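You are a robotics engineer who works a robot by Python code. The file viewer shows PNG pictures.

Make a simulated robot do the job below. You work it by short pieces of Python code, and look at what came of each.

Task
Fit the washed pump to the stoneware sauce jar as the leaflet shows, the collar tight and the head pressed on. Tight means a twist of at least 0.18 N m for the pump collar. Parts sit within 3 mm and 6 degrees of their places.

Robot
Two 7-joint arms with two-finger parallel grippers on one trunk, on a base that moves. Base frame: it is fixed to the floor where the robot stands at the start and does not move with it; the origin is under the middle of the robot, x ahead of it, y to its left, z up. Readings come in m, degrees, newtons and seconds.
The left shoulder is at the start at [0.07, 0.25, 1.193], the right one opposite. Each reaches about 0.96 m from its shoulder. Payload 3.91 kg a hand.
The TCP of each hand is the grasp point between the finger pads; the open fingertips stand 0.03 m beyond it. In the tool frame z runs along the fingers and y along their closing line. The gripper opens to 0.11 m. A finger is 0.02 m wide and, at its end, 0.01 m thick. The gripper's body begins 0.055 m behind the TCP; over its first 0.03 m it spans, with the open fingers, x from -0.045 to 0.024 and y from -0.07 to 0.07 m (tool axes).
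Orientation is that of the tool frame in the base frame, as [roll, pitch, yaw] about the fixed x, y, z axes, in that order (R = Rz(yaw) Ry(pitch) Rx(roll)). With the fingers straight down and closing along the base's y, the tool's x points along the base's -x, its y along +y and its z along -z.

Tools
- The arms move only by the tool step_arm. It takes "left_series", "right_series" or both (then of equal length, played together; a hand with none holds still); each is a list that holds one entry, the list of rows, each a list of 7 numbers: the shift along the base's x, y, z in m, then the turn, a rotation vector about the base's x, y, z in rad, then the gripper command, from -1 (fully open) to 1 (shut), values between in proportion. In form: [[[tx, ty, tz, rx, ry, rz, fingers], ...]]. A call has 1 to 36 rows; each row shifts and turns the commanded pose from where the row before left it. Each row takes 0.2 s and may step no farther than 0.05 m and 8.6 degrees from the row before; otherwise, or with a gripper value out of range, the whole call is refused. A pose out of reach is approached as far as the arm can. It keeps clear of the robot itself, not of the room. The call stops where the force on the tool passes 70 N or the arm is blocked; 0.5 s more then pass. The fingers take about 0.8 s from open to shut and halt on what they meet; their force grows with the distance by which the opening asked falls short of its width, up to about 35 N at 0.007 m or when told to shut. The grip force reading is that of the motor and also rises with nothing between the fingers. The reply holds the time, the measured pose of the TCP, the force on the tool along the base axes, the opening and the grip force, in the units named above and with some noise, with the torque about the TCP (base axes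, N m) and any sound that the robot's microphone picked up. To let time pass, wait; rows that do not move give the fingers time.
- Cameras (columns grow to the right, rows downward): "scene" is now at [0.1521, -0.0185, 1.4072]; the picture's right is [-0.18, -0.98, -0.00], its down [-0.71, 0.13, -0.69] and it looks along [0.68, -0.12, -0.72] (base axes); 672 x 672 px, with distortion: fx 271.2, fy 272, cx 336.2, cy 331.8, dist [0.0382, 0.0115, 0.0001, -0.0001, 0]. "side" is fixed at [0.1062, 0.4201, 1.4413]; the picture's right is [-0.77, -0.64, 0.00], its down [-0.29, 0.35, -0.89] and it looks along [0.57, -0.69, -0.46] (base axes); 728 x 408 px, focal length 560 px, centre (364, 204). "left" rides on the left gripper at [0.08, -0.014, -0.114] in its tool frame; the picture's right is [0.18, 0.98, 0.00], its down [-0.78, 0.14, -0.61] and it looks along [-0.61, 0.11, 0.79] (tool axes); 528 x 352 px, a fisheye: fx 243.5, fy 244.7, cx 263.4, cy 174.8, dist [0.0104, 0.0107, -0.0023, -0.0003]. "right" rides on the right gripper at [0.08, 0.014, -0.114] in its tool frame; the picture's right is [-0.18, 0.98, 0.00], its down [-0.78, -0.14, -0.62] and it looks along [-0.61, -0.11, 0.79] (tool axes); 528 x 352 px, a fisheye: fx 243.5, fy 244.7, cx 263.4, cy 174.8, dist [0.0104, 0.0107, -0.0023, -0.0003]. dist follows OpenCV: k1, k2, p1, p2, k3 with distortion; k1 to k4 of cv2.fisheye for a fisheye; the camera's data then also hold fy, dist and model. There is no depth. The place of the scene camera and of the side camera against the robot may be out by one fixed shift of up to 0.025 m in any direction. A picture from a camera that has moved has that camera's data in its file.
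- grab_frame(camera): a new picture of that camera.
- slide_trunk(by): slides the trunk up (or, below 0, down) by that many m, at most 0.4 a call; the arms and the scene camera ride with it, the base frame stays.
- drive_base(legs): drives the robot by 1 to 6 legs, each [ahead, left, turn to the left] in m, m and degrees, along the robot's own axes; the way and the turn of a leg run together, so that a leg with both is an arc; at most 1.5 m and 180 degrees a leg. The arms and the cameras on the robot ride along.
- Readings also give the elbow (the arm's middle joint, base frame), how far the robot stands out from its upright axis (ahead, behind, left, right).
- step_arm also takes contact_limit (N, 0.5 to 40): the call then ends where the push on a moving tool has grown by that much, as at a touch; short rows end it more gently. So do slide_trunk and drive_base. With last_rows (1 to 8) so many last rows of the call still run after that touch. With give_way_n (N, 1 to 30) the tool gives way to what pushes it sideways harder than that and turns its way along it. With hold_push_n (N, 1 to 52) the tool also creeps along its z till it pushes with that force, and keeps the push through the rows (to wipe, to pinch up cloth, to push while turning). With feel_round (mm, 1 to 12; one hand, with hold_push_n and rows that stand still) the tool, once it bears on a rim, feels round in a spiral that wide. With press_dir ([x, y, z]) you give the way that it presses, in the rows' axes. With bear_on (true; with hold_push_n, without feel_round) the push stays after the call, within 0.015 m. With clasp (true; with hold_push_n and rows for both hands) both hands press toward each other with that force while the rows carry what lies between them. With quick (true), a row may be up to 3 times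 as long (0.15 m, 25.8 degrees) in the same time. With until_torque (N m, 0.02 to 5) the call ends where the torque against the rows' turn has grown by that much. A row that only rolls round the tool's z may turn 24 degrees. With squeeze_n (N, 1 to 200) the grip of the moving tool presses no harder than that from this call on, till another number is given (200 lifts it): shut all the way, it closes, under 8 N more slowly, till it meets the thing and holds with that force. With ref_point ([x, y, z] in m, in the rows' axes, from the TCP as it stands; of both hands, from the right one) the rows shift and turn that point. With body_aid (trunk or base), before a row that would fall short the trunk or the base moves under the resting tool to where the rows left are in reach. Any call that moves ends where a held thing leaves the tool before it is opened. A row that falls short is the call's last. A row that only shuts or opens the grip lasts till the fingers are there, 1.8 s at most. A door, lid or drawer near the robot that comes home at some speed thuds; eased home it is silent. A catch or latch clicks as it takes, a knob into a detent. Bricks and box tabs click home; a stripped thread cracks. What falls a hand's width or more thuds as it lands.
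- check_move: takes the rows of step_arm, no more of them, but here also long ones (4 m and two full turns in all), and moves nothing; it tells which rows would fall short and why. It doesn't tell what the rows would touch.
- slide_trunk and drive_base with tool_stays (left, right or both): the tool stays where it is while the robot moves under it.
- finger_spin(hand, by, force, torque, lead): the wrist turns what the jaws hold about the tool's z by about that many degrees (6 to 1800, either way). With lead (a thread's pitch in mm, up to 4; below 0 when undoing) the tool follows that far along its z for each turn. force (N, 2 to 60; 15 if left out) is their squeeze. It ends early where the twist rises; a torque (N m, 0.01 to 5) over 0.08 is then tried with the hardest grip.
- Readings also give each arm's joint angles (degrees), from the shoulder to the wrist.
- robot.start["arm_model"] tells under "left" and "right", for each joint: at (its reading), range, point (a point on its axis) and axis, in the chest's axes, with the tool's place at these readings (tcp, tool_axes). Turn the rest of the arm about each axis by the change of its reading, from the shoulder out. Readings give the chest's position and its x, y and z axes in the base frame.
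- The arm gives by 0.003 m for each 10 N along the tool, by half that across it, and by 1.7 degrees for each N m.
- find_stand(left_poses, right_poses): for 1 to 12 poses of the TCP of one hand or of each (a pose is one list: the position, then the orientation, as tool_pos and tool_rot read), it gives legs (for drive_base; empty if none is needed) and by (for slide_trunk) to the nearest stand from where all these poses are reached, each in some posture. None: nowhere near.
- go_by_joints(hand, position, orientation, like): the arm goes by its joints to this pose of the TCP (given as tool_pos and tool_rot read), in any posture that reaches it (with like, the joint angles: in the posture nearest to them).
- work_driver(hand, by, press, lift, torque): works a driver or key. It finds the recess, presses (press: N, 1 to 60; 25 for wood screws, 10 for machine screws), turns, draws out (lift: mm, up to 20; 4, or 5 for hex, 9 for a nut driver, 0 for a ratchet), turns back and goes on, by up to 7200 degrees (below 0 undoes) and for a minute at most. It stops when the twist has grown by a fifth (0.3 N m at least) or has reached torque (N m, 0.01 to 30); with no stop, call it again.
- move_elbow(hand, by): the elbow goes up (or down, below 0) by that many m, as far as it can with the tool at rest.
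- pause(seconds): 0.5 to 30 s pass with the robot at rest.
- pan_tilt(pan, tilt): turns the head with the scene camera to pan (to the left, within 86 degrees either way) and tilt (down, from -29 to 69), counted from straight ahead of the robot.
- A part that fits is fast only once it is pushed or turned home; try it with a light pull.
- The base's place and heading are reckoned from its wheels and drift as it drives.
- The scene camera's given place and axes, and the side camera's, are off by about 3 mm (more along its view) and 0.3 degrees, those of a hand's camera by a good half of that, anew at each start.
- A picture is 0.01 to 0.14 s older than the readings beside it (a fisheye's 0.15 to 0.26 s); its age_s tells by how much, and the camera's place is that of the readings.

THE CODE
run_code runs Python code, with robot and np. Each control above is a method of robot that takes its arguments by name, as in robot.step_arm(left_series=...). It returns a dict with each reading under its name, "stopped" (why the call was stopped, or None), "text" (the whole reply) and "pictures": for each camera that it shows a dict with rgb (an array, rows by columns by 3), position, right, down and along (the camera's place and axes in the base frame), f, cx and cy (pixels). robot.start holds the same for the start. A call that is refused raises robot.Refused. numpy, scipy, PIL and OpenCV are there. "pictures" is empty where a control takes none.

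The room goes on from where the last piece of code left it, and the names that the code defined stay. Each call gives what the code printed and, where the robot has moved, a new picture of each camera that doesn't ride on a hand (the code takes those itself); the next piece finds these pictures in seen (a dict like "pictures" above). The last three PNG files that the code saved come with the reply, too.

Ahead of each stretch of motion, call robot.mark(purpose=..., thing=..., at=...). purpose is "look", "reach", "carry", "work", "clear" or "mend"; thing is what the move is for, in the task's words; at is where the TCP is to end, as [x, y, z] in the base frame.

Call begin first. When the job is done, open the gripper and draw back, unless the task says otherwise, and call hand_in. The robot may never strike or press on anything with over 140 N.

Request:
begin()

```text
The code runs in /workdir/runs/start0.
t: 0.0
left_tool_pos: [0.6196, 0.1473, 1.1935]
left_tool_rot: [179.9, 0.0, -180.0]
left_force: [-0.2, 0.0, 1.0]
left_torque: [0.0, -0.02, 0.03]
left_gripper_width: 0.1097
left_grip_force: 0.1
left_joint angles: [98.8, 30.2, -74.0, 86.8, -83.2, 110.6, -121.1]
left_elbow: [0.4217, 0.4366, 1.2535]
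right_tool_pos: [0.4849, -0.3402, 1.2085]
right_tool_rot: [179.9, -0.1, -180.0]
right_force: [-0.5, 0.7, -1.3]
right_torque: [0.0, 0.01, -0.02]
right_gripper_width: 0.1101
right_grip_force: 0.1
right_joint angles: [100.9, 62.2, -70.0, 111.3, -73.4, 115.2, -126.4]
right_elbow: [0.2694, -0.594, 1.2377]
trunk travel left (down, up): [-0.628, 0.312]
robot x, y, heading: [-0.0016, -0.0027, 0.2]
stands out: [0.675, 0.29, 0.515, 0.676]
chest position: [0.0047, -0.0012, 1.1933]
chest axes: [[1.0, 0.0, -0.0039], [0.0, 1.0, 0.0008], [0.0039, -0.0008, 1.0]]
head pan, tilt: [-10.2, 45.8]
at 0 s; pictures: scene, side
```

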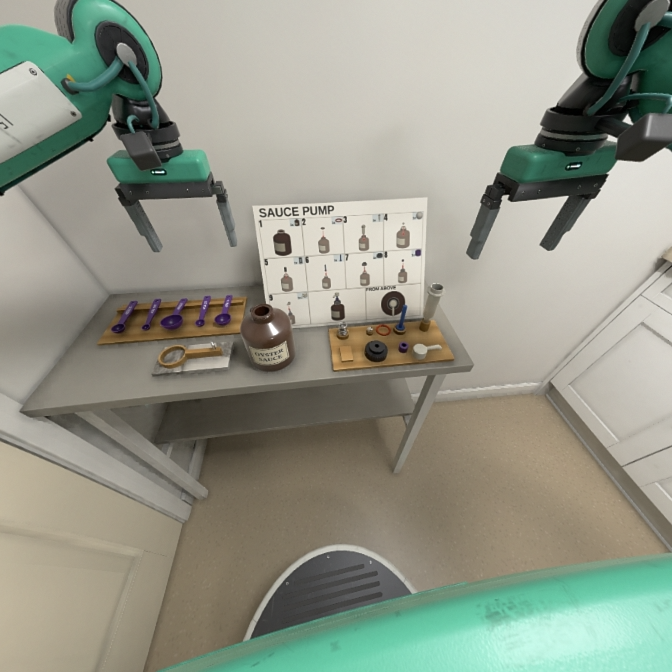

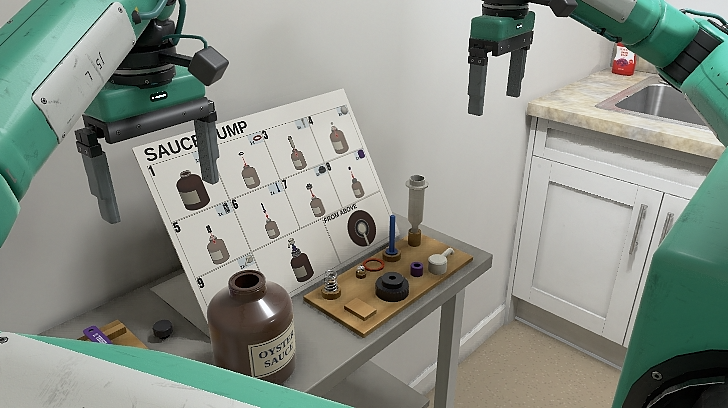

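```python
from PIL import Image
import cv2
print(robot.start.keys())
print(robot.start['text'][:300])
P={}
for c in ['scene','side','left','right']:
    r=robot.grab_frame(camera=c)
    P[c]=r['pictures'][c]
    print(c,{k:v for k,v in P[c].items() if k!='rgb'})
def save(p,name,box=None,s=1):
    a=p['rgb'] if isinstance(p,dict) else p
    im=Image.fromarray(np.asarray(a).astype(np.uint8))
    if box: im=im.crop(box)
    im=im.resize((int(im.width*s),int(im.height*s)),Image.LANCZOS)
    im.save(name)
save(P['left'],'l.png',s=2)
save(P['right'],'r.png',s=2)
save(P['scene'],'s.png',(230,185,470,385),5)
print(robot.start['arm_model'])
```

```text
dict_keys(['stopped', 'text', 't', 'left_tool_pos', 'left_tool_rot', 'left_force', 'left_torque', 'left_gripper_width', 'left_grip_force', 'left_joint angles', 'left_elbow', 'right_tool_pos', 'right_tool_rot', 'right_force', 'right_torque', 'right_gripper_width', 'right_grip_force', 'right_joint angles', 'right_elbow', 'trunk travel left (down, up)', 'robot x, y, heading', 'stands out', 'chest position', 'chest axes', 'head pan, tilt', 'pictures', 'arm_model'])
t: 0.0
left_tool_pos: [0.6196, 0.1473, 1.1935]
left_tool_rot: [179.9, 0.0, -180.0]
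left_force: [-0.2, 0.0, 1.0]
left_torque: [0.0, -0.02, 0.03]
left_gripper_width: 0.1097
left_grip_force: 0.1
left_joint angles: [98.8, 30.2, -74.0, 86.8, -83.2, 110.6, -121.1]
left_elbow: [0.4217, 0.4366, 1.2535]
righ
scene {'position': array([ 0.1521, -0.0185,  1.4072]), 'right': array([-1.778e-01, -9.841e-01, -1.000e-04]), 'down': array([-0.7082,  0.128 , -0.6943]), 'along': array([ 0.6833, -0.1234, -0.7196]), 'f': 271.2, 'cx': 336.2, 'cy': 331.8, 'fy': 272.0, 'dist': array([ 0.0382,  0.0115,  0.0001, -0.0001,  0.    ]), 'model': 'radial', 'age_s': 0.037}
side {'position': array([0.1062, 0.4201, 1.4413]), 'right': array([-0.7718, -0.6359,  0.    ]), 'down': array([-0.2908,  0.3529, -0.8893]), 'along': array([ 0.5655, -0.6863, -0.4573]), 'f': 560.5, 'cx': 364.0, 'cy': 204.0, 'age_s': 0.1}
left {'position': array([0.5411, 0.1341, 1.3078]), 'right': array([-0.1787,  0.9839,  0.0018]), 'down': array([0.7759, 0.1398, 0.6152]), 'along': array([ 0.605 ,  0.1114, -0.7884]), 'f': 243.5, 'cx': 263.4, 'cy': 174.8, 'fy': 244.7, 'dist': array([ 0.0104,  0.0107, -0.0023, -0.0003]), 'model': 'fisheye', 'age_s': 0.176}
right {'position': array([ 0.4059, -0.3254,  1.3224]), 'right': array([0.1775, 0.9841, 0.0011]), 'down': array([ 0.7763, -0.1407,  0.6144]), 'along': array([ 0.6048, -0.1082, -0.7889]), 'f': 243.5, 'cx': 263.4, 'cy': 174.8, 'fy': 244.7, 'dist': array([ 0.0104,  0.0107, -0.0023, -0.0003]), 'model': 'fisheye', 'age_s': 0.218}
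{'left': {'at': [98.84, 30.19, -74.01, 86.84, -83.23, 110.62, -121.05], 'range': [[-66.0, 170.0], [-23.0, 147.0], [-147.0, 147.0], [2.0, 144.0], [-164.0, 164.0], [-115.0, 115.0], [-172.0, 172.0]], 'point': [[0.0653, 0.1753, 0.0005], [0.0653, 0.2509, 0.0004], [0.1677, 0.3113, 0.0167], [0.4154, 0.4355, 0.0617], [0.4889, 0.3516, 0.1062], [0.6097, 0.1499, 0.1957], [0.6101, 0.1499, 0.1407]], 'axis': [[0.0, -1.0, 0.0008], [-0.1576, 0.0008, 0.9875], [-0.8536, -0.503, -0.1358], [0.2883, -0.2389, -0.9273], [-0.4804, 0.8016, -0.3559], [0.8565, 0.5161, 0.0062], [-0.0074, 0.0002, 1.0]], 'slides': [False, False, False, False, False, False, False], 'tcp': [0.6111, 0.1498, 0.0057], 'tool_axes': [[-1.0, -0.0003, -0.0074], [-0.0003, 1.0, -0.0003], [0.0074, -0.0002, -1.0]]}, 'right': {'at': [100.86, 62.22, -69.97, 111.25, -73.41, 115.22, -126.35], 'range': [[-66.0, 170.0], [-23.0, 147.0], [-147.0, 147.0], [2.0, 144.0], [-164.0, 164.0], [-115.0, 115.0], [-172.0, 172.0]], 'point': [[0.0653, -0.1735, 0.0007], [0.0653, -0.2491, 0.0008], [0.1202, -0.3552, 0.0116], [0.2632, -0.5942, 0.0468], [0.3403, -0.5212, 0.1029], [0.4744, -0.3377, 0.2109], [0.4748, -0.3378, 0.1559]], 'axis': [[0.0, -1.0, 0.0008], [0.1923, -0.0008, -0.9813], [0.4573, -0.8847, 0.0903], [-0.478, -0.1589, 0.8639], [0.5331, 0.7291, 0.4291], [-0.8055, 0.5926, -0.0062], [0.0069, -0.001, -1.0]], 'slides': [False, False, False, False, False, False, False], 'tcp': [0.4758, -0.3379, 0.0209], 'tool_axes': [[-1.0, -0.0002, -0.0069], [-0.0002, 1.0, -0.001], [0.0069, -0.001, -1.0]]}}
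at 0 s; pictures: l.png, r.png, s.png
```

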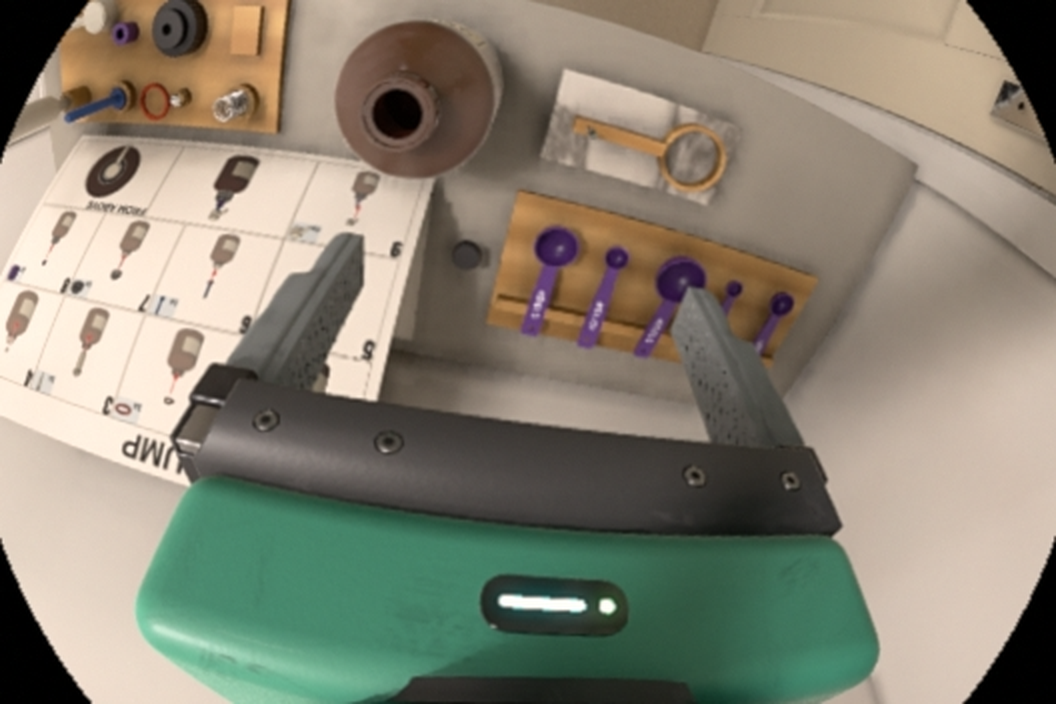

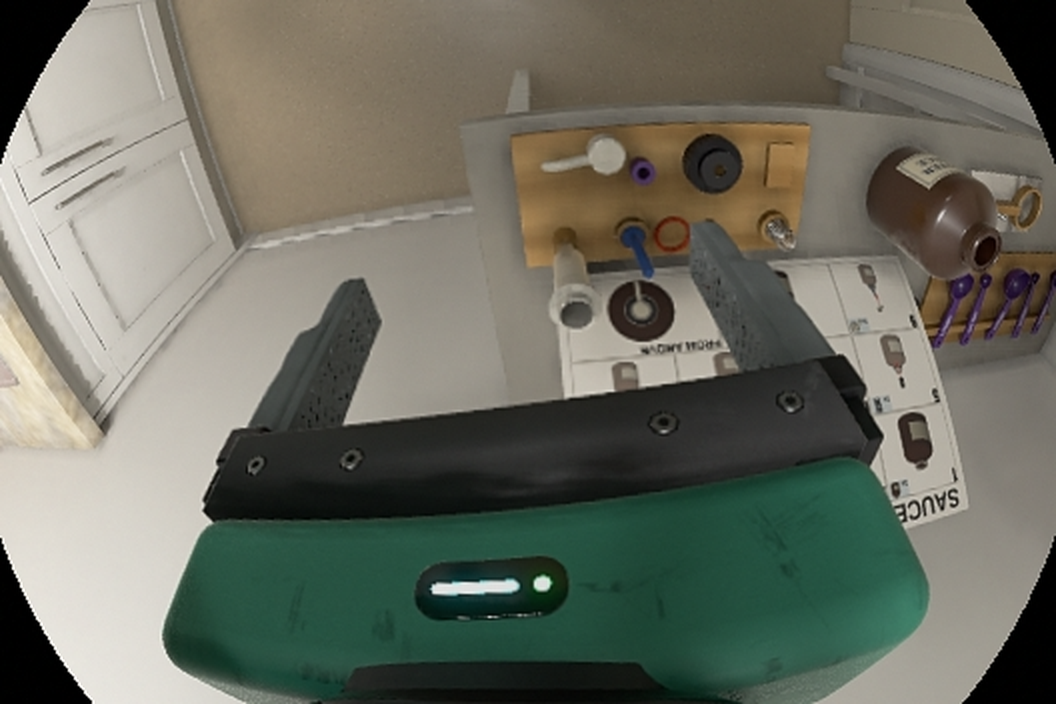

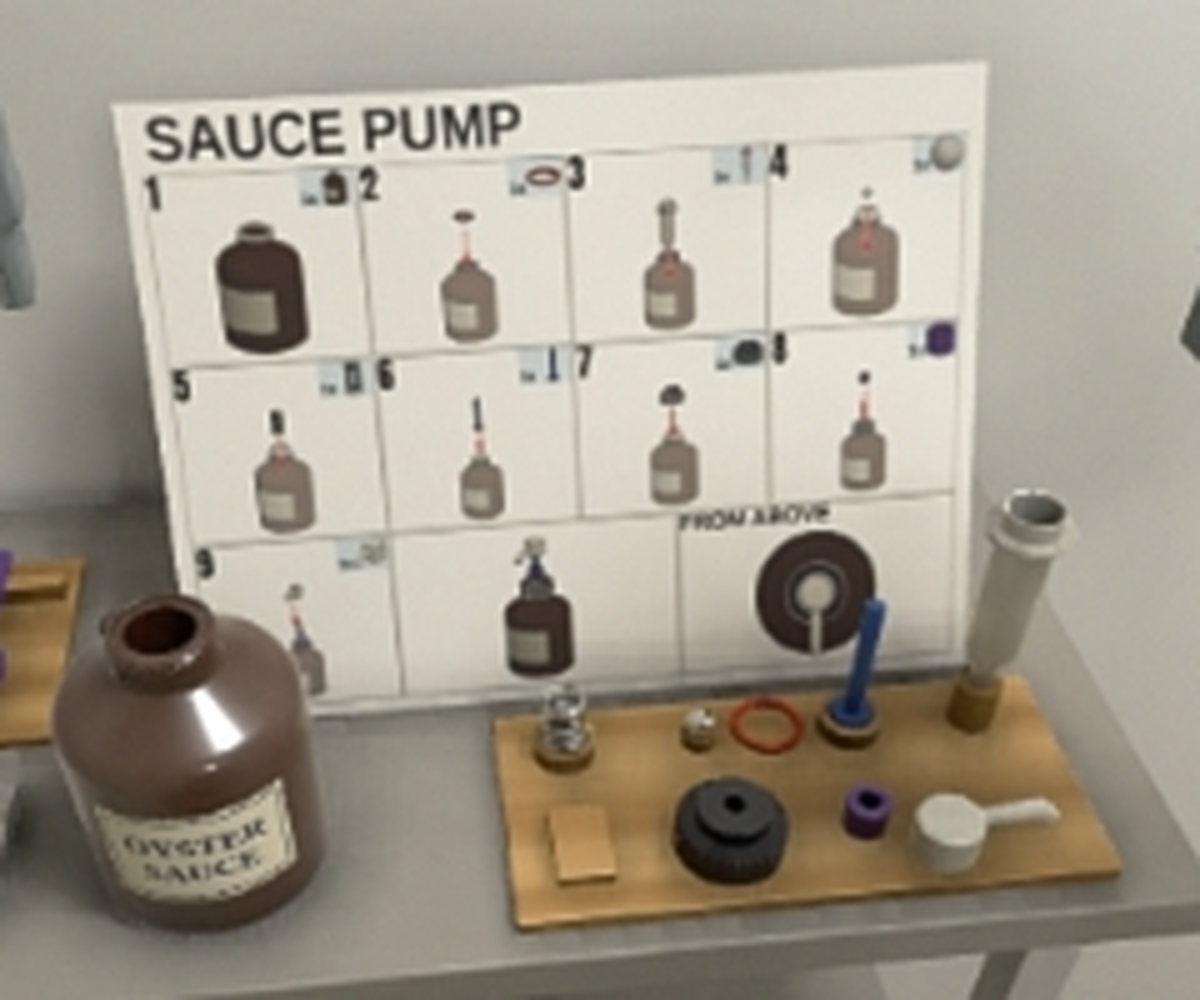

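```python
def grab(c,n=1):
    ps=[robot.grab_frame(camera=c)['pictures'][c] for i in range(n)]
    p=dict(ps[-1]); p['rgb']=np.clip(np.mean([q['rgb'].astype(float) for q in ps],0)+0.5,0,255).astype(np.uint8)
    return p
for c in ['scene','side','left','right']: P[c]=grab(c,8)
P0=dict(P)
save(P['side'],'a.png',(130,80,410,300),5)
save(P['side'],'b.png',(290,160,490,345),6)
save(P['side'],'c.png',(130,240,330,400),6)
print(robot.grab_frame(camera='side')['text'])
```

```text
taken
at 0 s; pictures: a.png, b.png, c.png
```

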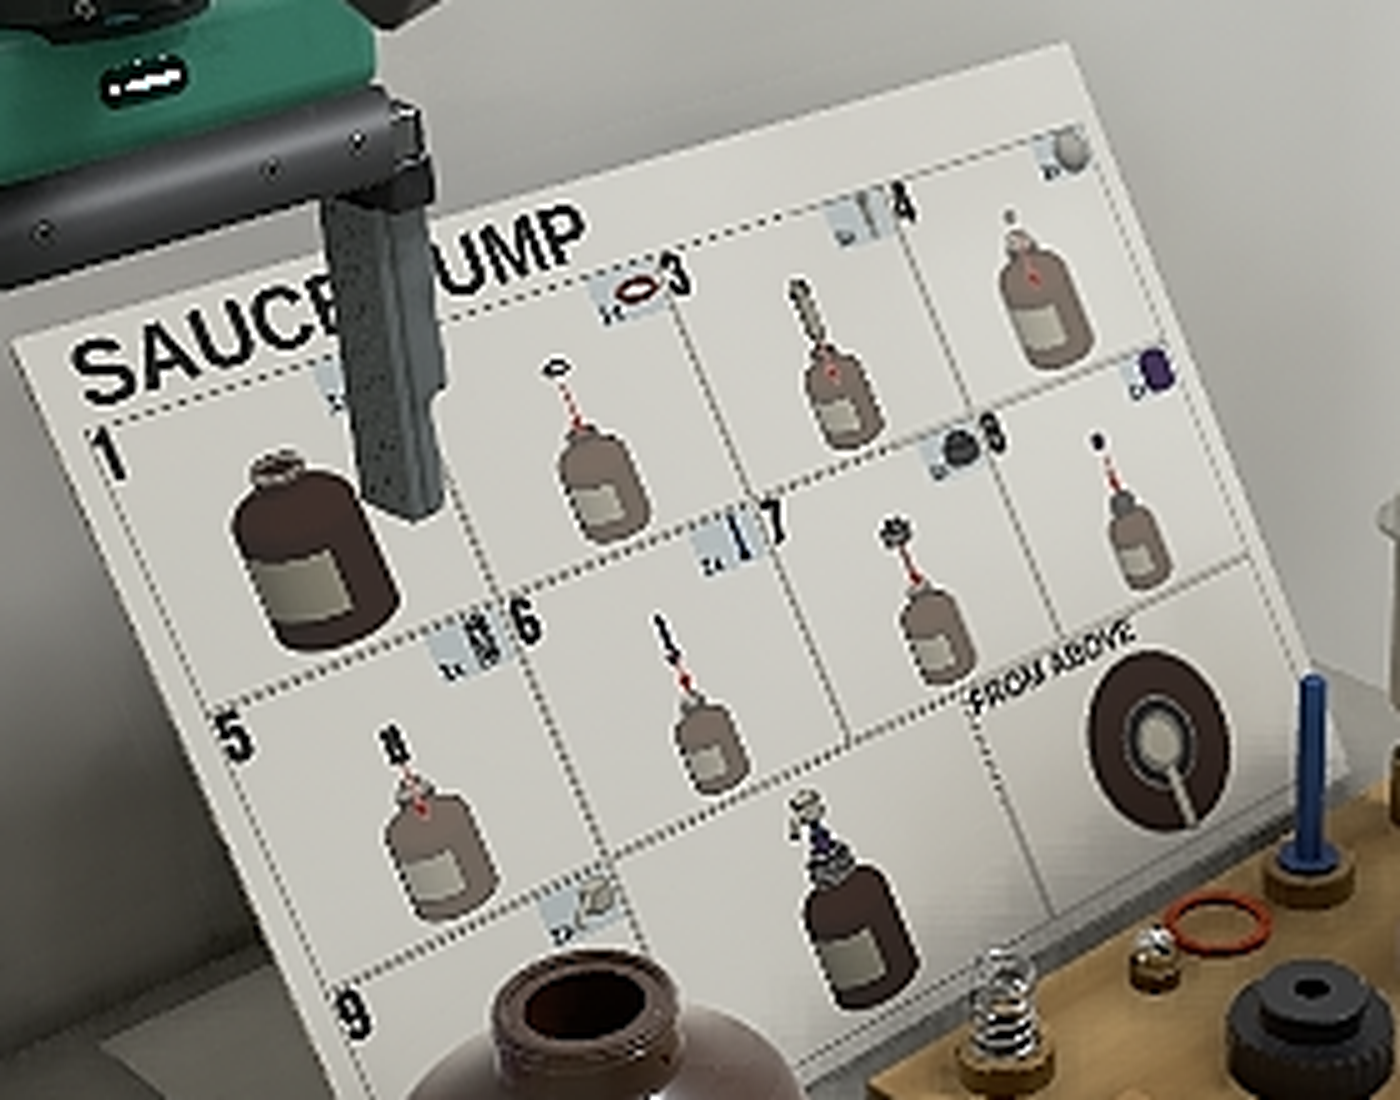

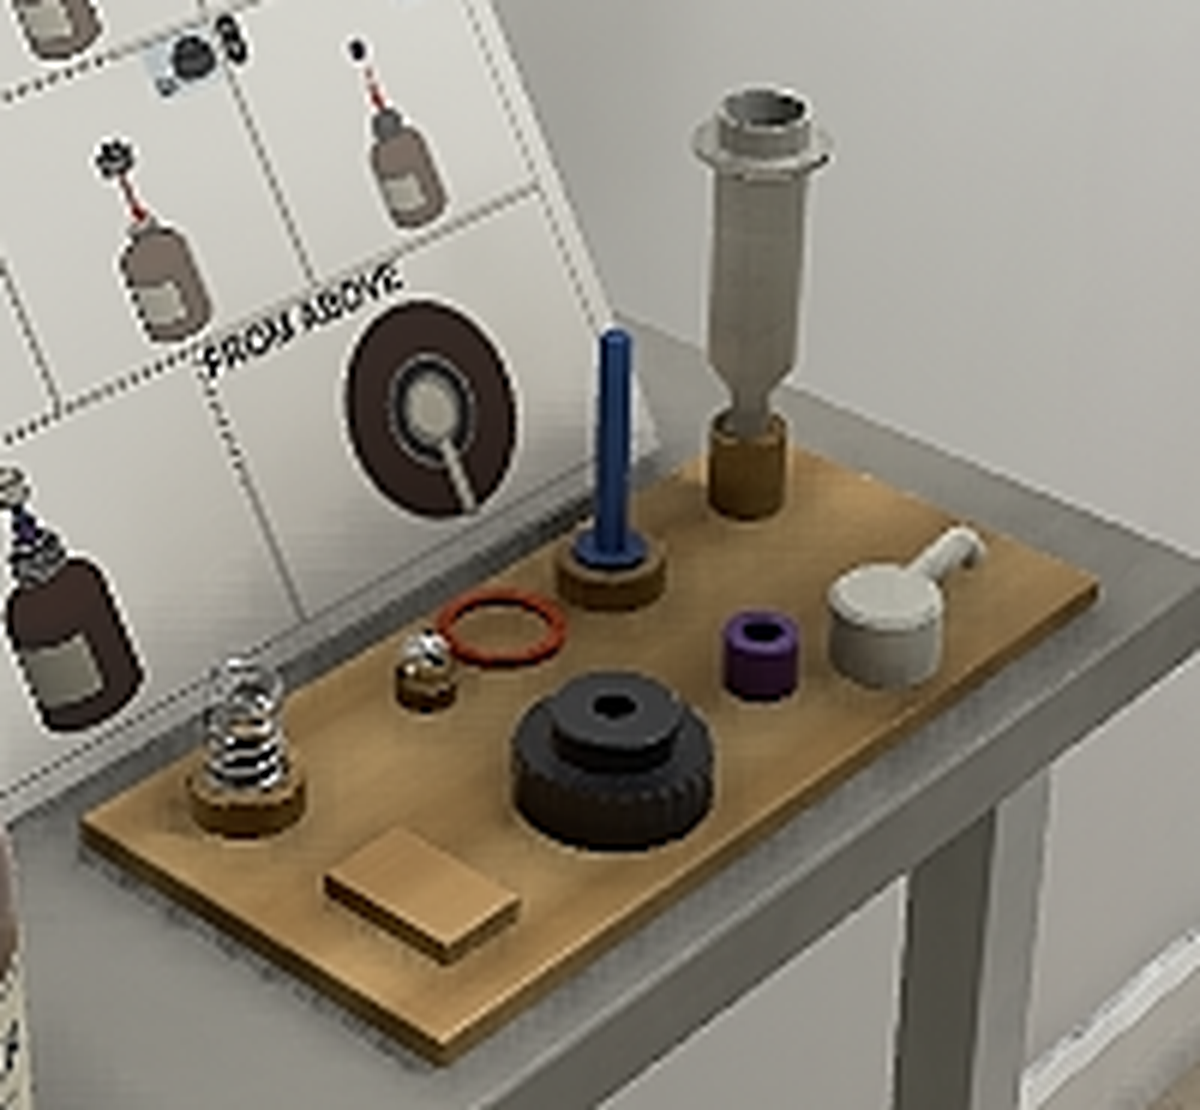

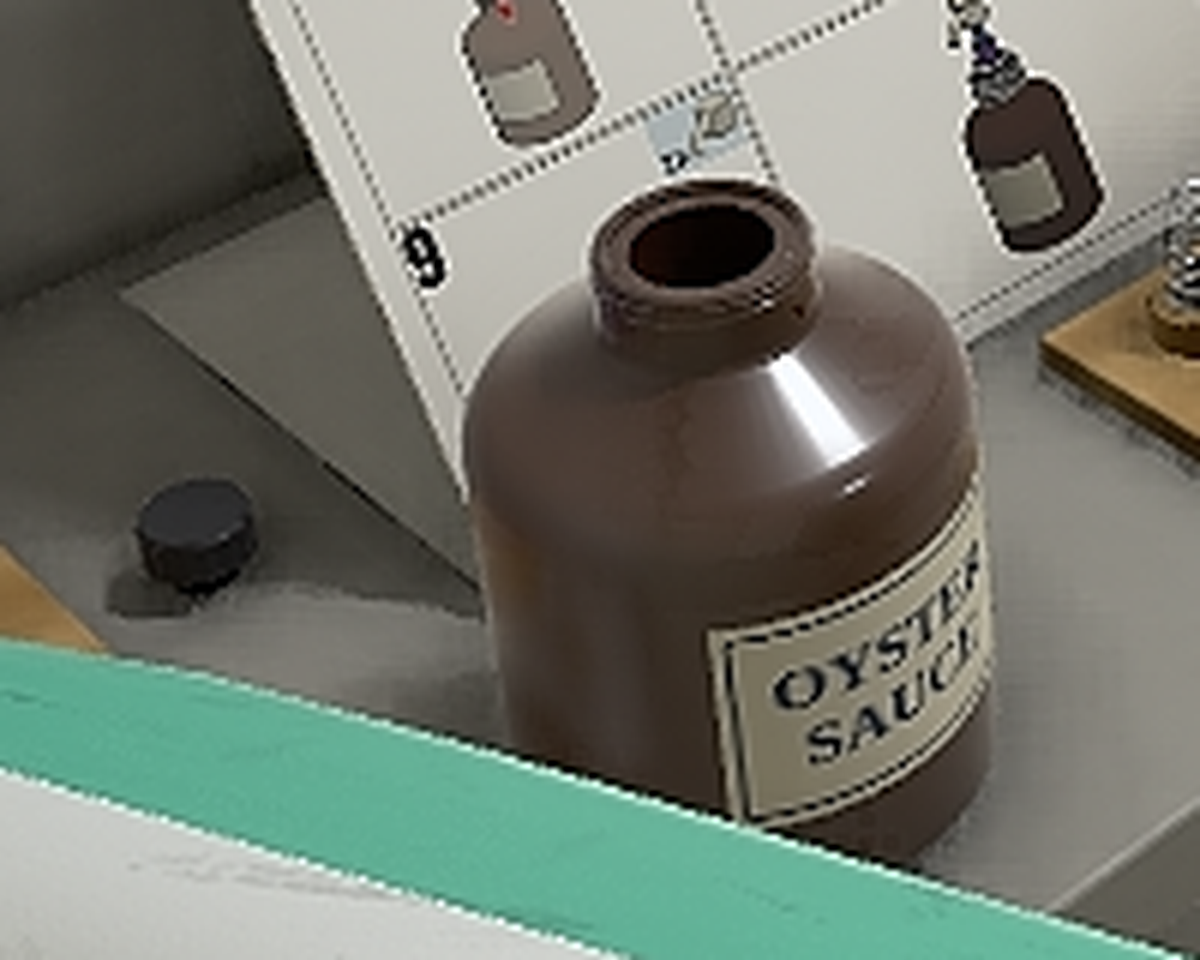

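```python
save(P['right'],'a.png',(240,50,420,180),7)
save(P['left'],'b.png',(10,0,270,130),5)
save(P['scene'],'c.png',(320,275,465,380),9)
```

```text
at 0 s; pictures: a.png, b.png, c.png
```

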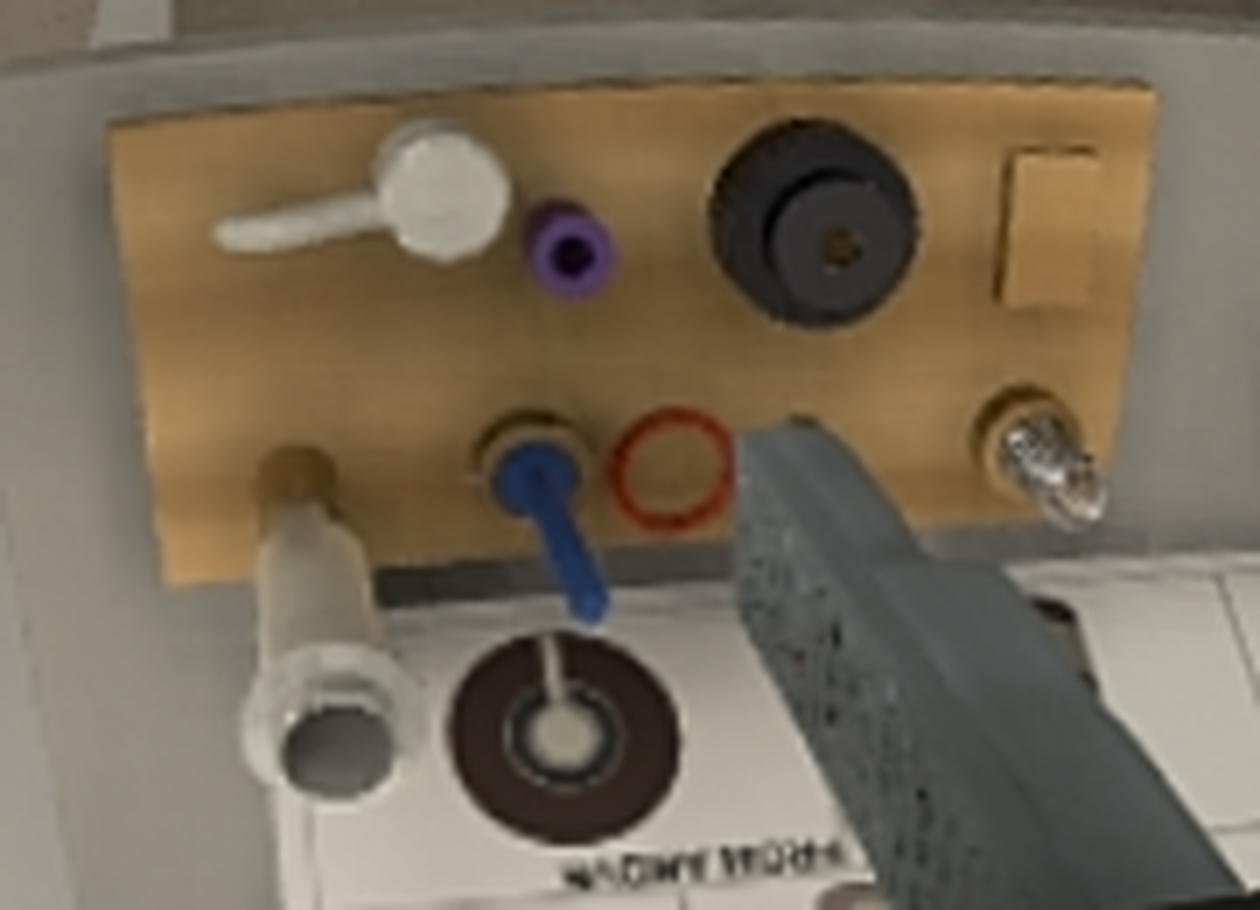

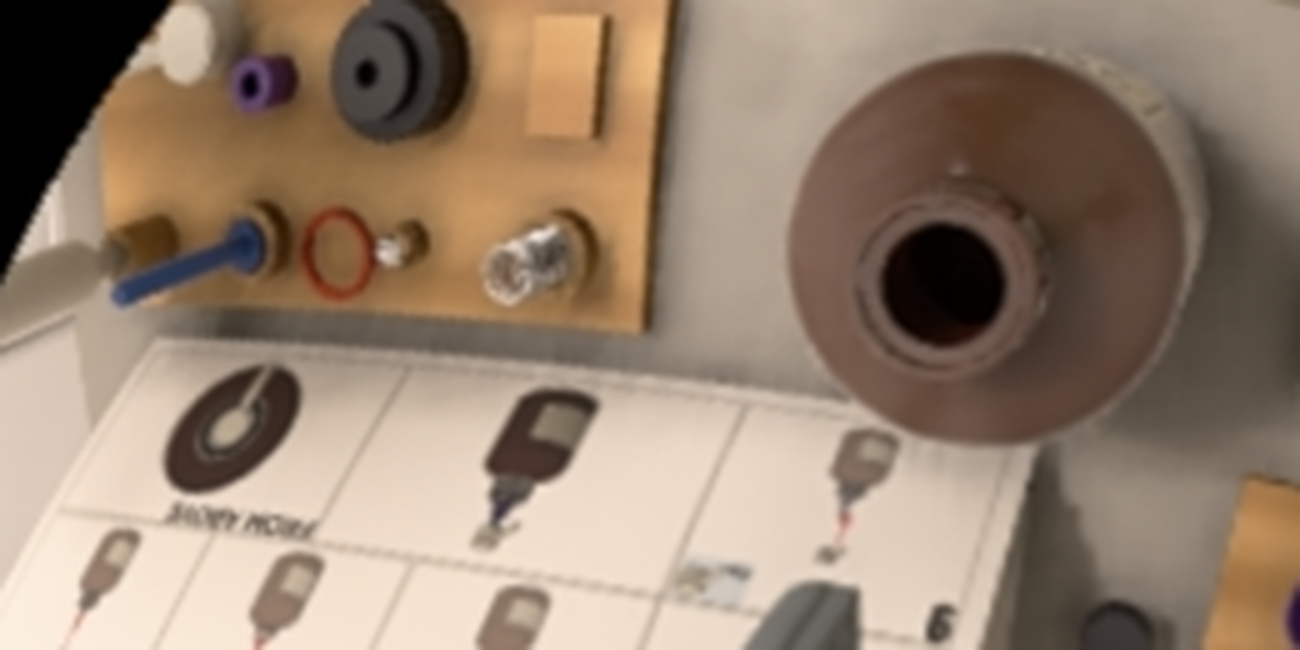

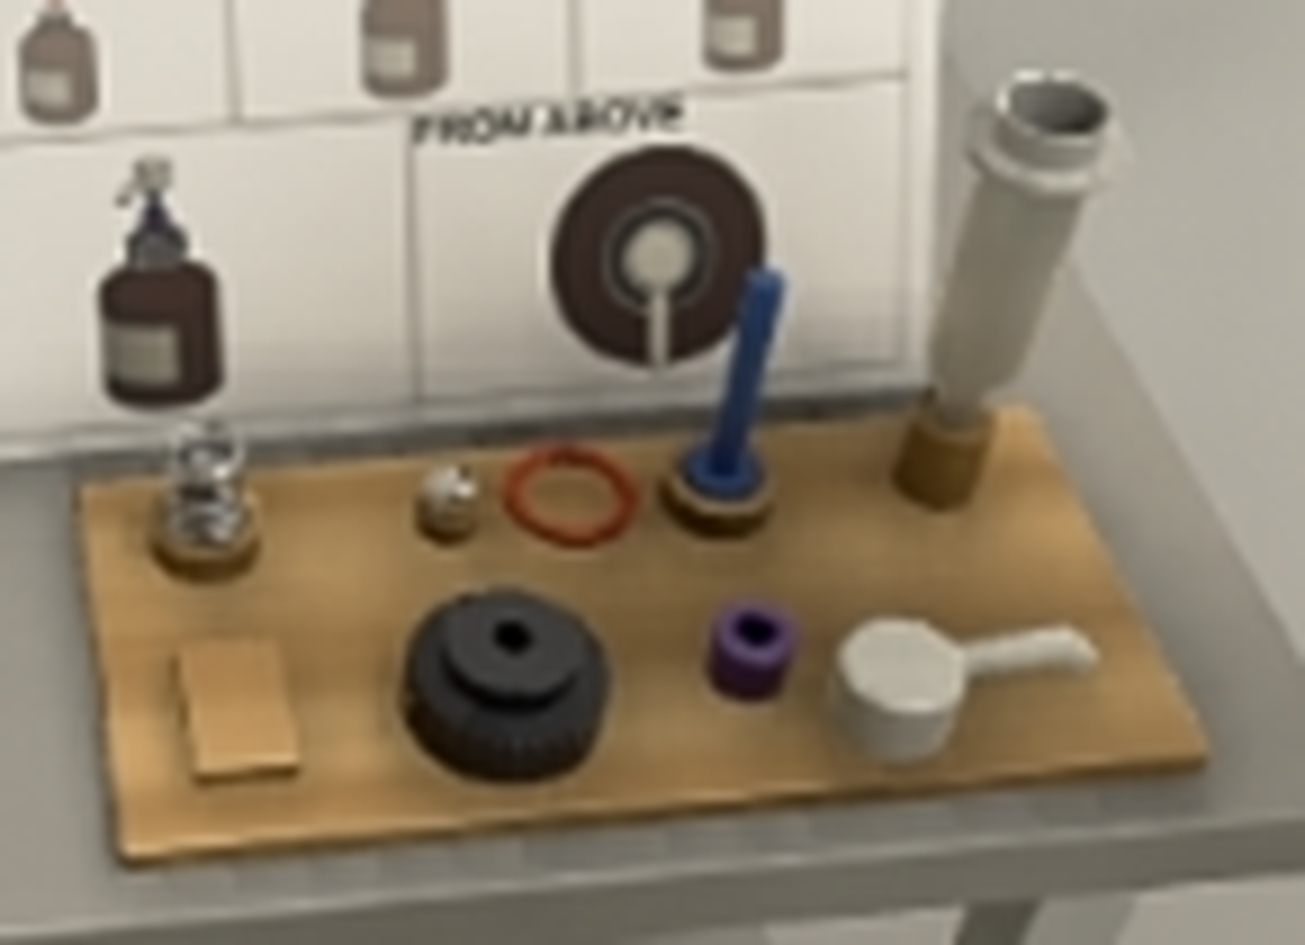

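```python
from scipy.spatial.transform import Rotation as Rot
from scipy.optimize import least_squares
np.set_printoptions(precision=4,suppress=True,linewidth=150)
def camR(p):
    M=np.array([p['right'],p['down'],p['along']]).T
    U,_,V=np.linalg.svd(M); return U@V
def proj_c(p,Xc):
    Xc=np.atleast_2d(Xc); f=p['f']; fy=p.get('fy',f); m=p.get('model')
    if m=='fisheye':
        r=np.hypot(Xc[:,0],Xc[:,1])+1e-12; th=np.arctan2(r,Xc[:,2]); k=p['dist']
        td=th*(1+k[0]*th**2+k[1]*th**4+k[2]*th**6+k[3]*th**8)
        x=Xc[:,0]/r*td; y=Xc[:,1]/r*td
    else:
        x=Xc[:,0]/Xc[:,2]; y=Xc[:,1]/Xc[:,2]
        if m=='radial':
            k1,k2,p1,p2,k3=p['dist']; r2=x*x+y*y; d=1+k1*r2+k2*r2**2+k3*r2**3
            x,y=x*d+2*p1*x*y+p2*(r2+2*x*x), y*d+p1*(r2+2*y*y)+2*p2*x*y
    o=0.5 if m else 0.0
    return np.c_[f*x+p['cx']+o,fy*y+p['cy']+o]   # edge coords
def proj(p,X):
    return proj_c(p,(np.atleast_2d(X)-p['position'])@camR(p))
def ray(p,uv):
    def d(a):
        t=np.hypot(*a)+1e-12
        return np.array([a[0]/t*np.sin(t),a[1]/t*np.sin(t),np.cos(t)])
    s=least_squares(lambda a:proj_c(p,d(a))[0]-uv,[(uv[0]-p['cx'])/p['f']*.8,(uv[1]-p['cy'])/p['f']*.8])
    return camR(p)@d(s.x)
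def onz(p,uv,z):
    d=ray(p,np.array(uv,float)); return p['position']+d*(z-p['position'][2])/d[2]
def adj(p,dp,dr):
    q=dict(p); R=Rot.from_rotvec(dr).as_matrix()@camR(p)
    q['position']=np.array(p['position'])+dp; q['right'],q['down'],q['along']=R.T; return q
def cv_(box,s,d): return {k:np.array(box)+np.array(v)/s for k,v in d.items()}
obs={}
obs['right']=cv_((240,50),7,dict(collar=(838,246),spacer=(571,256),head=(447,198),gasket=(674,470),plunger=(590,607),barrel=(339,750),bNR=(108,128),bNL=(1158,88),bFR=(165,585),pNR=(1013,152),pNL=(1100,152),pFL=(1090,305),pFR=(1003,305)))
obs['right']['jar']=np.array([494,125.5])
obs['left']=cv_((10,0),5,dict(collar=(366,73),spacer=(248,86),head=(185,44),gasket=(339,253),plunger=(121,294),ball=(392,249),bFL=(643,331),jar=(943,286),pNR=(535,15),pNL=(603,15),pFL=(593,137),pFR=(527,135)))
obs['scene']=cv_((320,275),9,dict(collar=(512,636),spacer=(756,629),head=(902,662),gasket=(571,496),plunger=(767,277),barrel=(1053,106),ball=(449,490),bFL=(78,485),bNL=(122,858),bNR=(1208,757),bFR=(1028,405),pFL=(178,642),pFR=(272,637),pNR=(299,765),pNL=(195,773)))
obs['scene'].update(cv_((230,185),5,dict(jar=(158,632),lTL=(111,104),lTR=(989,62))))
obs['side']=cv_((290,160),6,dict(collar=(613,706),spacer=(762,631),head=(885,594),gasket=(502,627),plunger=(616,335),barrel=(765,108),ball=(427,652),bFL=(80,822),bNL=(443,1047),bNR=(1100,580),pFL=(324,876),pFR=(400,828),pNR=(521,898),pNL=(447,948)))
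obs['side'].update(cv_((130,240),6,dict(jar=(702,245))))
obs['side'].update(cv_((130,80),5,dict(lTL=(12,341),lTR=(1067,42))))
names=sorted({k for o in obs.values() for k in o}); cams=list(obs)
def res(x):
    r=[]
    for i,c in enumerate(cams):
        dp=x[6*i:6*i+3];dr=x[6*i+3:6*i+6]; q=adj(P0[c],dp,dr)
        for k,uv in obs[c].items():
            j=names.index(k); r+=list((proj(q,x[24+3*j:27+3*j])[0]-uv)/0.4)
        hand=c in('left','right')
        r+=list(dp/(0.0017 if hand else 0.012))+list(dr/np.radians(0.17 if hand else 0.3))
    return np.array(r)
s=least_squares(res,np.r_[np.zeros(24),np.tile([0.6,-0.1,0.85],len(names))])
print(s.cost)
for i,c in enumerate(cams): print(c,s.x[6*i:6*i+3],np.degrees(s.x[6*i+3:6*i+6]))
X0={k:s.x[24+3*j:27+3*j] for j,k in enumerate(names)}
ADJ={c:(s.x[6*i:6*i+3],s.x[6*i+3:6*i+6]) for i,c in enumerate(cams)}
for k,v in X0.items(): print(k,v)
```

```text
13.699071349231664
right [ 0.0019 -0.0006 -0.0002] [-0.094  -0.0567 -0.1517]
left [-0.002   0.0003  0.0004] [-0.0583 -0.0388 -0.0476]
scene [ 0.0009  0.0055 -0.0043] [0.254  0.2099 0.1056]
side [ 0.0038  0.0078 -0.0028] [0.1819 0.1125 0.061 ]
bFL [ 0.6557 -0.0784  0.8857]
bFR [ 0.638  -0.369   0.8857]
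bNL [ 0.5218 -0.0698  0.886 ]
bNR [ 0.5036 -0.3592  0.8857]
ball [ 0.6199 -0.1814  0.9021]
barrel [ 0.6106 -0.3263  1.0231]
collar [ 0.5521 -0.1793  0.9153]
gasket [ 0.6231 -0.2198  0.8893]
head [ 0.5298 -0.2789  0.9103]
jar [0.6008 0.0685 1.0221]
lTL [0.8325 0.0666 1.1442]
lTR [ 0.8089 -0.3566  1.142 ]
pFL [ 0.582  -0.0943  0.8949]
pFR [ 0.5801 -0.122   0.8948]
pNL [ 0.5383 -0.0922  0.8943]
pNR [ 0.5367 -0.1198  0.8942]
plunger [ 0.6152 -0.2617  0.9721]
spacer [ 0.551  -0.2481  0.905 ]
at 0 s; pictures: none, as the robot has not moved
```

```python
from PIL import ImageDraw
C0={c:adj(P0[c],*ADJ[c]) for c in cams}
def circ(c,r,z=None,n=72):
    a=np.linspace(0,2*np.pi,n+1); z=c[2] if z is None else z
    return np.c_[c[0]+r*np.cos(a),c[1]+r*np.sin(a),np.full(n+1,z)]
def over(p,curves,box,s,name=None,cols=None):
    im=Image.fromarray(p['rgb']).crop(box); im=im.resize((int(im.width*s),int(im.height*s)),Image.BICUBIC)
    d=ImageDraw.Draw(im)
    for i,c in enumerate(curves):
        uv=(proj(p,c)-np.array(box[:2]))*s
        col=(cols or ['#00ff00','#ffff00','#00ffff','#ff00ff'])[i%(len(cols) if cols else 4)]
        if len(uv)==1: d.ellipse([uv[0,0]-2,uv[0,1]-2,uv[0,0]+2,uv[0,1]+2],fill=col)
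        elif len(uv)<10: d.line([tuple(u) for u in uv],fill=col,width=1)
        else:
            for u in uv: d.ellipse([u[0]-.8,u[1]-.8,u[0]+.8,u[1]+.8],fill=col)
    if name: im.save(name)
    return im
prof=dict(jar=[(0.0155,1.022),(0.0245,1.022),(0.0245,1.008),(0.057,0.980),(0.057,0.878)],
 gasket=[(0.0195,0.889),(0.0155,0.889)],
 barrel=[(0.014,1.023),(0.014,1.011),(0.021,1.011),(0.014,0.94),(0.0125,0.916),(0.0125,0.886)],
 plunger=[(0.005,0.972),(0.011,0.90),(0.017,0.897),(0.017,0.886)],
 collar=[(0.0055,0.9153),(0.018,0.9153),(0.029,0.905),(0.029,0.886)],
 spacer=[(0.0055,0.905),(0.011,0.905),(0.011,0.886)],
 head=[(0.016,0.910),(0.016,0.886)],
 ball=[(0.007,0.902),(0.009,0.897),(0.009,0.886)])
cur=[circ(X0[k],r,z,48) for k in prof for r,z in prof[k]]
over(C0['side'],cur,(290,160,490,345),7,'a.png')
over(C0['side'],cur,(190,255,320,395),8,'b.png')
over(C0['scene'],cur,(235,275,465,380),6,'c.png')
print(onz(C0['side'],np.array([290,160])+np.array([247,790])/6,0.897), onz(C0['scene'],np.array([320,275])+np.array([205,523])/9,0.897))
```

```text
[ 0.6201 -0.1064  0.897 ] [ 0.624  -0.1111  0.897 ]
at 0 s; pictures: a.png, b.png, c.png
```

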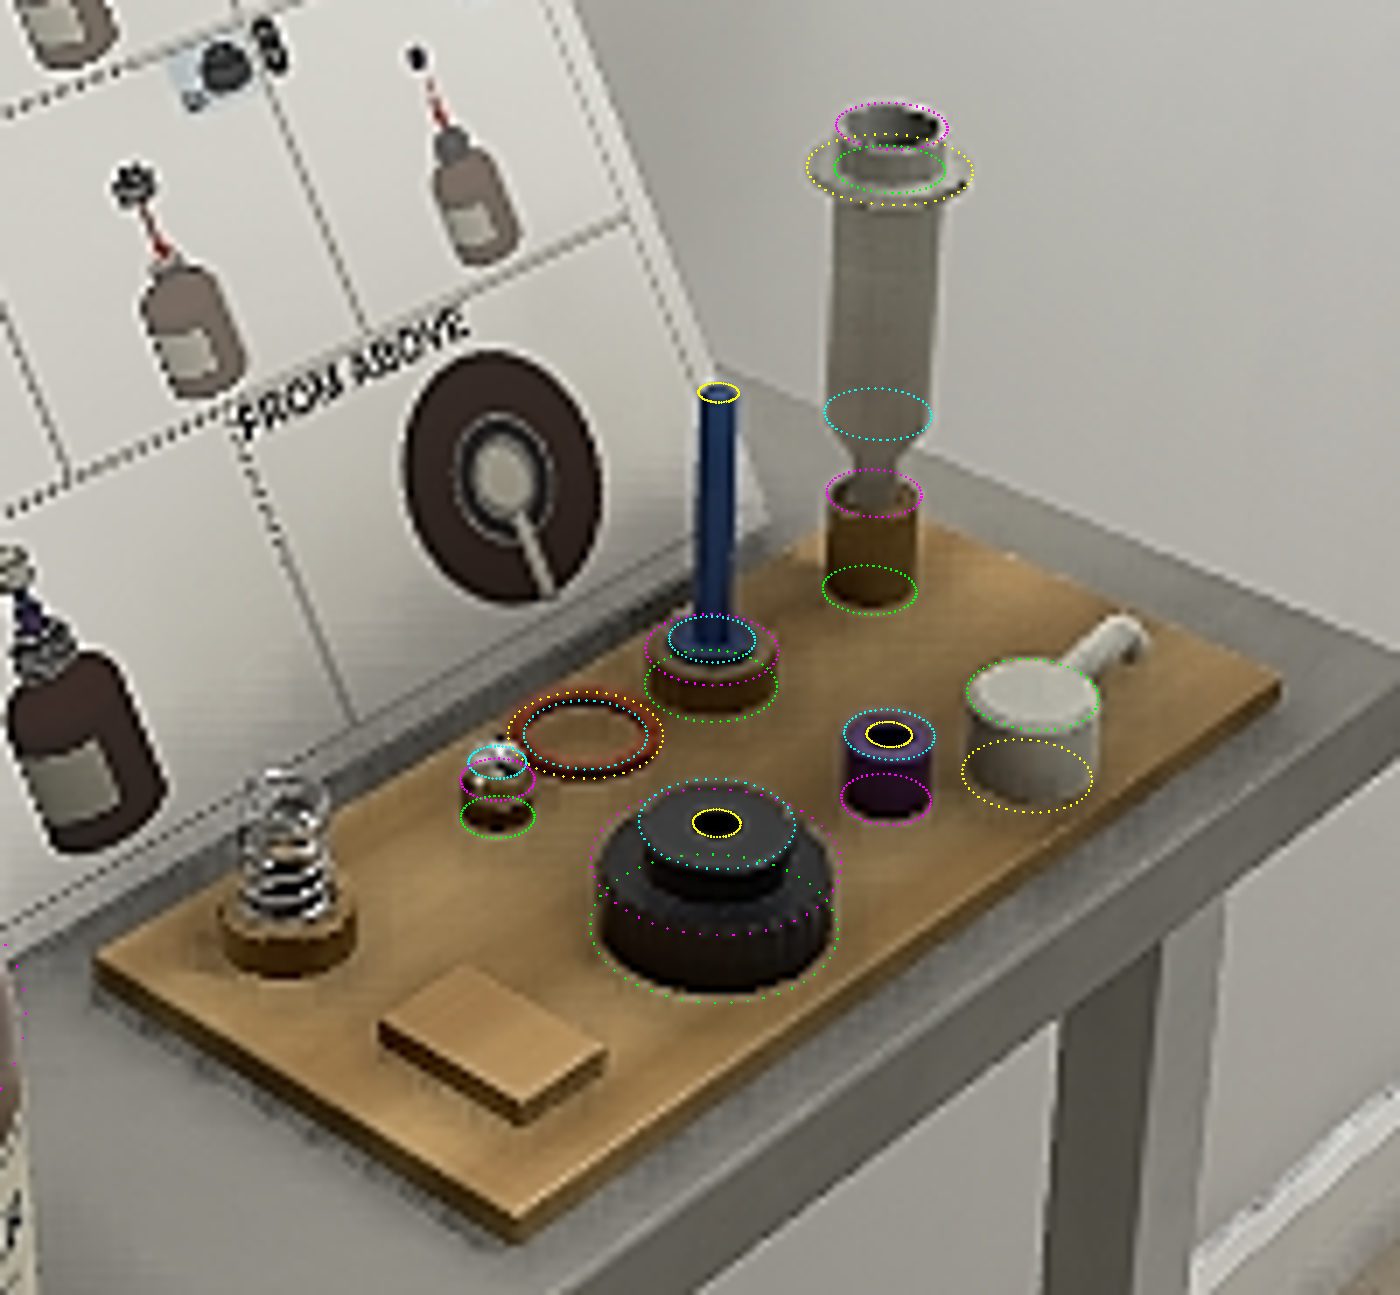

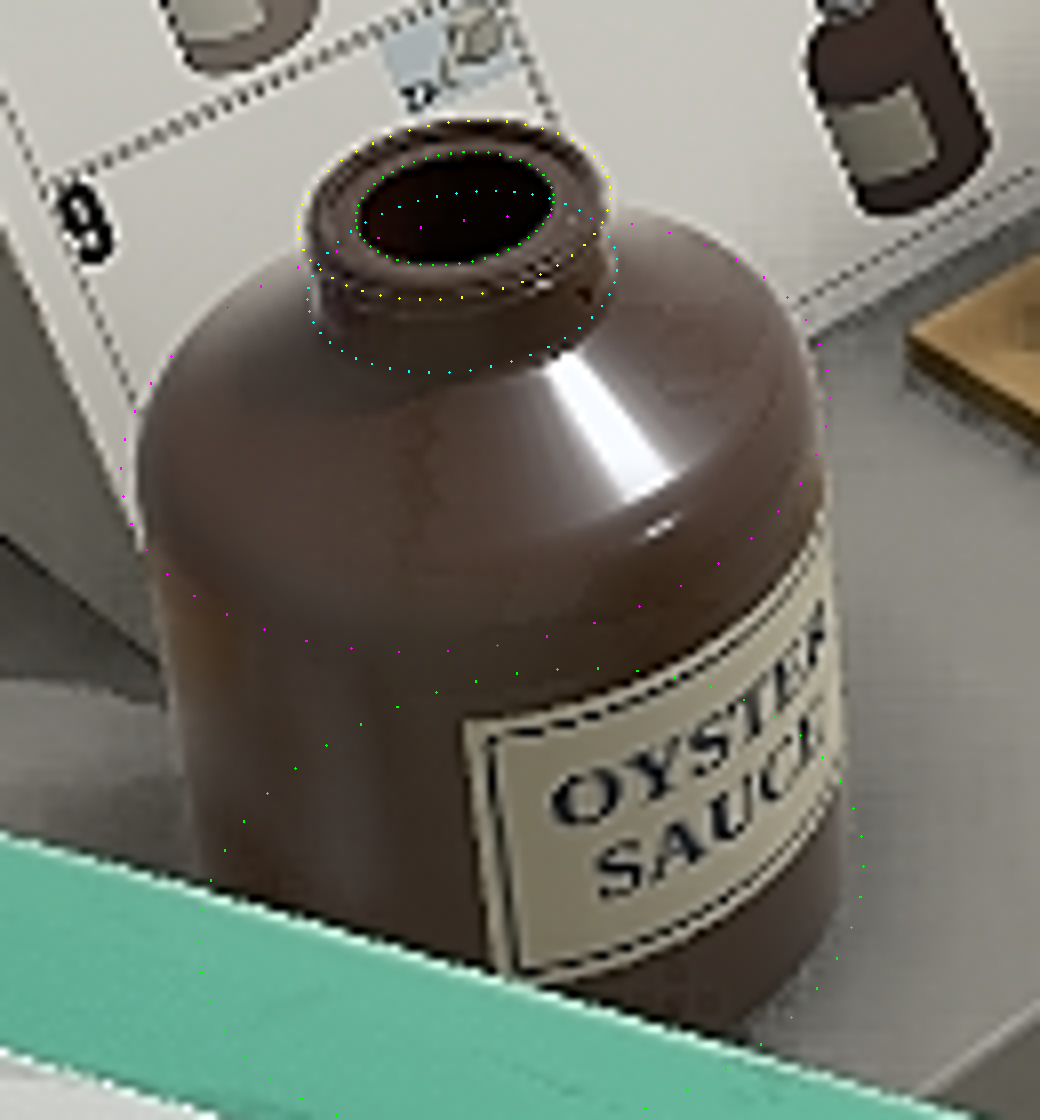

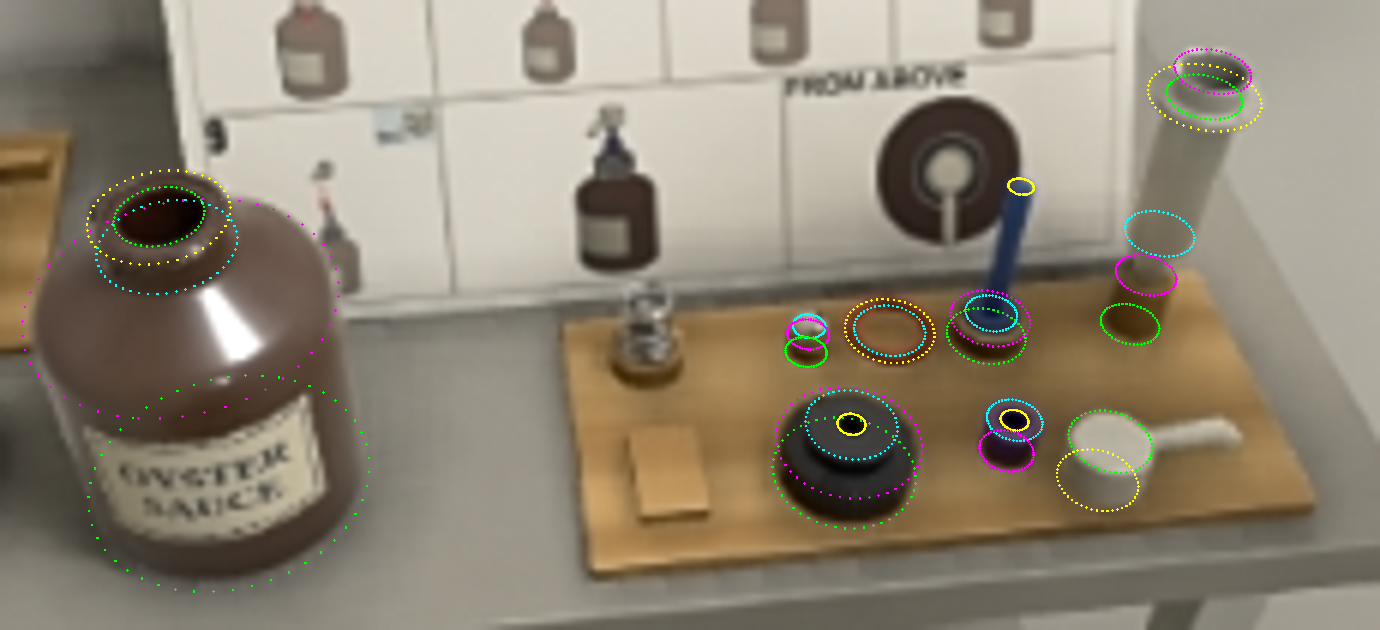

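```python
ST=dict(robot.start)
def Rphi(phi):
    a=np.radians(phi); x=np.array([np.cos(a),np.sin(a),0]); z=np.array([0,0,-1.]); return np.array([x,np.cross(z,x),z]).T
def Rof(h,st=None): return Rot.from_euler('xyz',(st or ST)[h+'_tool_rot'],degrees=True).as_matrix()
def posof(h,st=None): return np.array((st or ST)[h+'_tool_pos'],float)
def chk(h,wps):
    p=posof(h);R=Rof(h);rows=[]
    for q,phi in wps:
        R2=Rphi(phi) if np.isscalar(phi) else phi
        rows.append([*(np.array(q)-p),*Rot.from_matrix(R2@R.T).as_rotvec(),-1]);p=np.array(q);R=R2
    r=robot.check_move(**{h+'_series':[[[float(v) for v in r] for r in rows]]}); return r
for phi in (232,128):
    r=chk('right',[((0.623,-0.22,1.08),phi),((0.623,-0.22,0.919),phi),((0.623,-0.22,1.08),phi),((0.60,0.068,1.08),phi),((0.60,0.068,1.05),phi)])
    print(phi,r)
print(chk('right',[((0.61,-0.326,1.04),180),((0.61,-0.326,1.19),180),((0.60,0.068,1.2),180),((0.60,0.068,1.05),180)])['text'])
print(chk('left',[((0.623,-0.22,1.08),232),((0.623,-0.22,0.919),232),((0.623,-0.22,1.08),232),((0.60,0.068,1.08),180),((0.60,0.068,1.05),180)])['text'])
save(P0['side'],'a.png',(40,0,260,240),5)
save(P0['side'],'b.png',(440,0,600,130),7)
save(P0['scene'],'c.png',(450,60,672,270),5)
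```

```text
232 {'stopped': None, 'text': 'right hand would fall short: row 1, 2, 3, 4, 5 (row 1: joint 7 at its end (1 is at the shoulder); short by 0.026 m and 6.0 degrees; the last pose is in reach with the trunk moved by -0.15 m; with body_aid the robot looks for a place from which the rows are in reach)', 'right hand would fall short': 'row 1, 2, 3, 4, 5 (row 1: joint 7 at its end (1 is at the shoulder); short by 0.026 m and 6.0 degrees; the last pose is in reach with the trunk moved by -0.15 m; with body_aid the robot looks for a place from which the rows are in reach)', 'pictures': {}}
128 {'stopped': None, 'text': 'right hand would fall short: row 4, 5 (row 4: the arm would meet the other arm; short by 0.035 m and 0.0 degrees; the last pose is in reach with the trunk moved by 0.15 m; with body_aid the robot looks for a place from which the rows are in reach)', 'right hand would fall short': 'row 4, 5 (row 4: the arm would meet the other arm; short by 0.035 m and 0.0 degrees; the last pose is in reach with the trunk moved by 0.15 m; with body_aid the robot looks for a place from which the rows are in reach)', 'pictures': {}}
right hand would fall short: row 4 (row 4: the arm would meet the other arm; short by 0.119 m and 0.0 degrees; the last pose is in reach with the trunk moved by 0.15 m; with body_aid the robot looks for a place from which the rows are in reach)
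every row is in reach
at 0 s; pictures: scene, side, a.png, b.png, c.png
```

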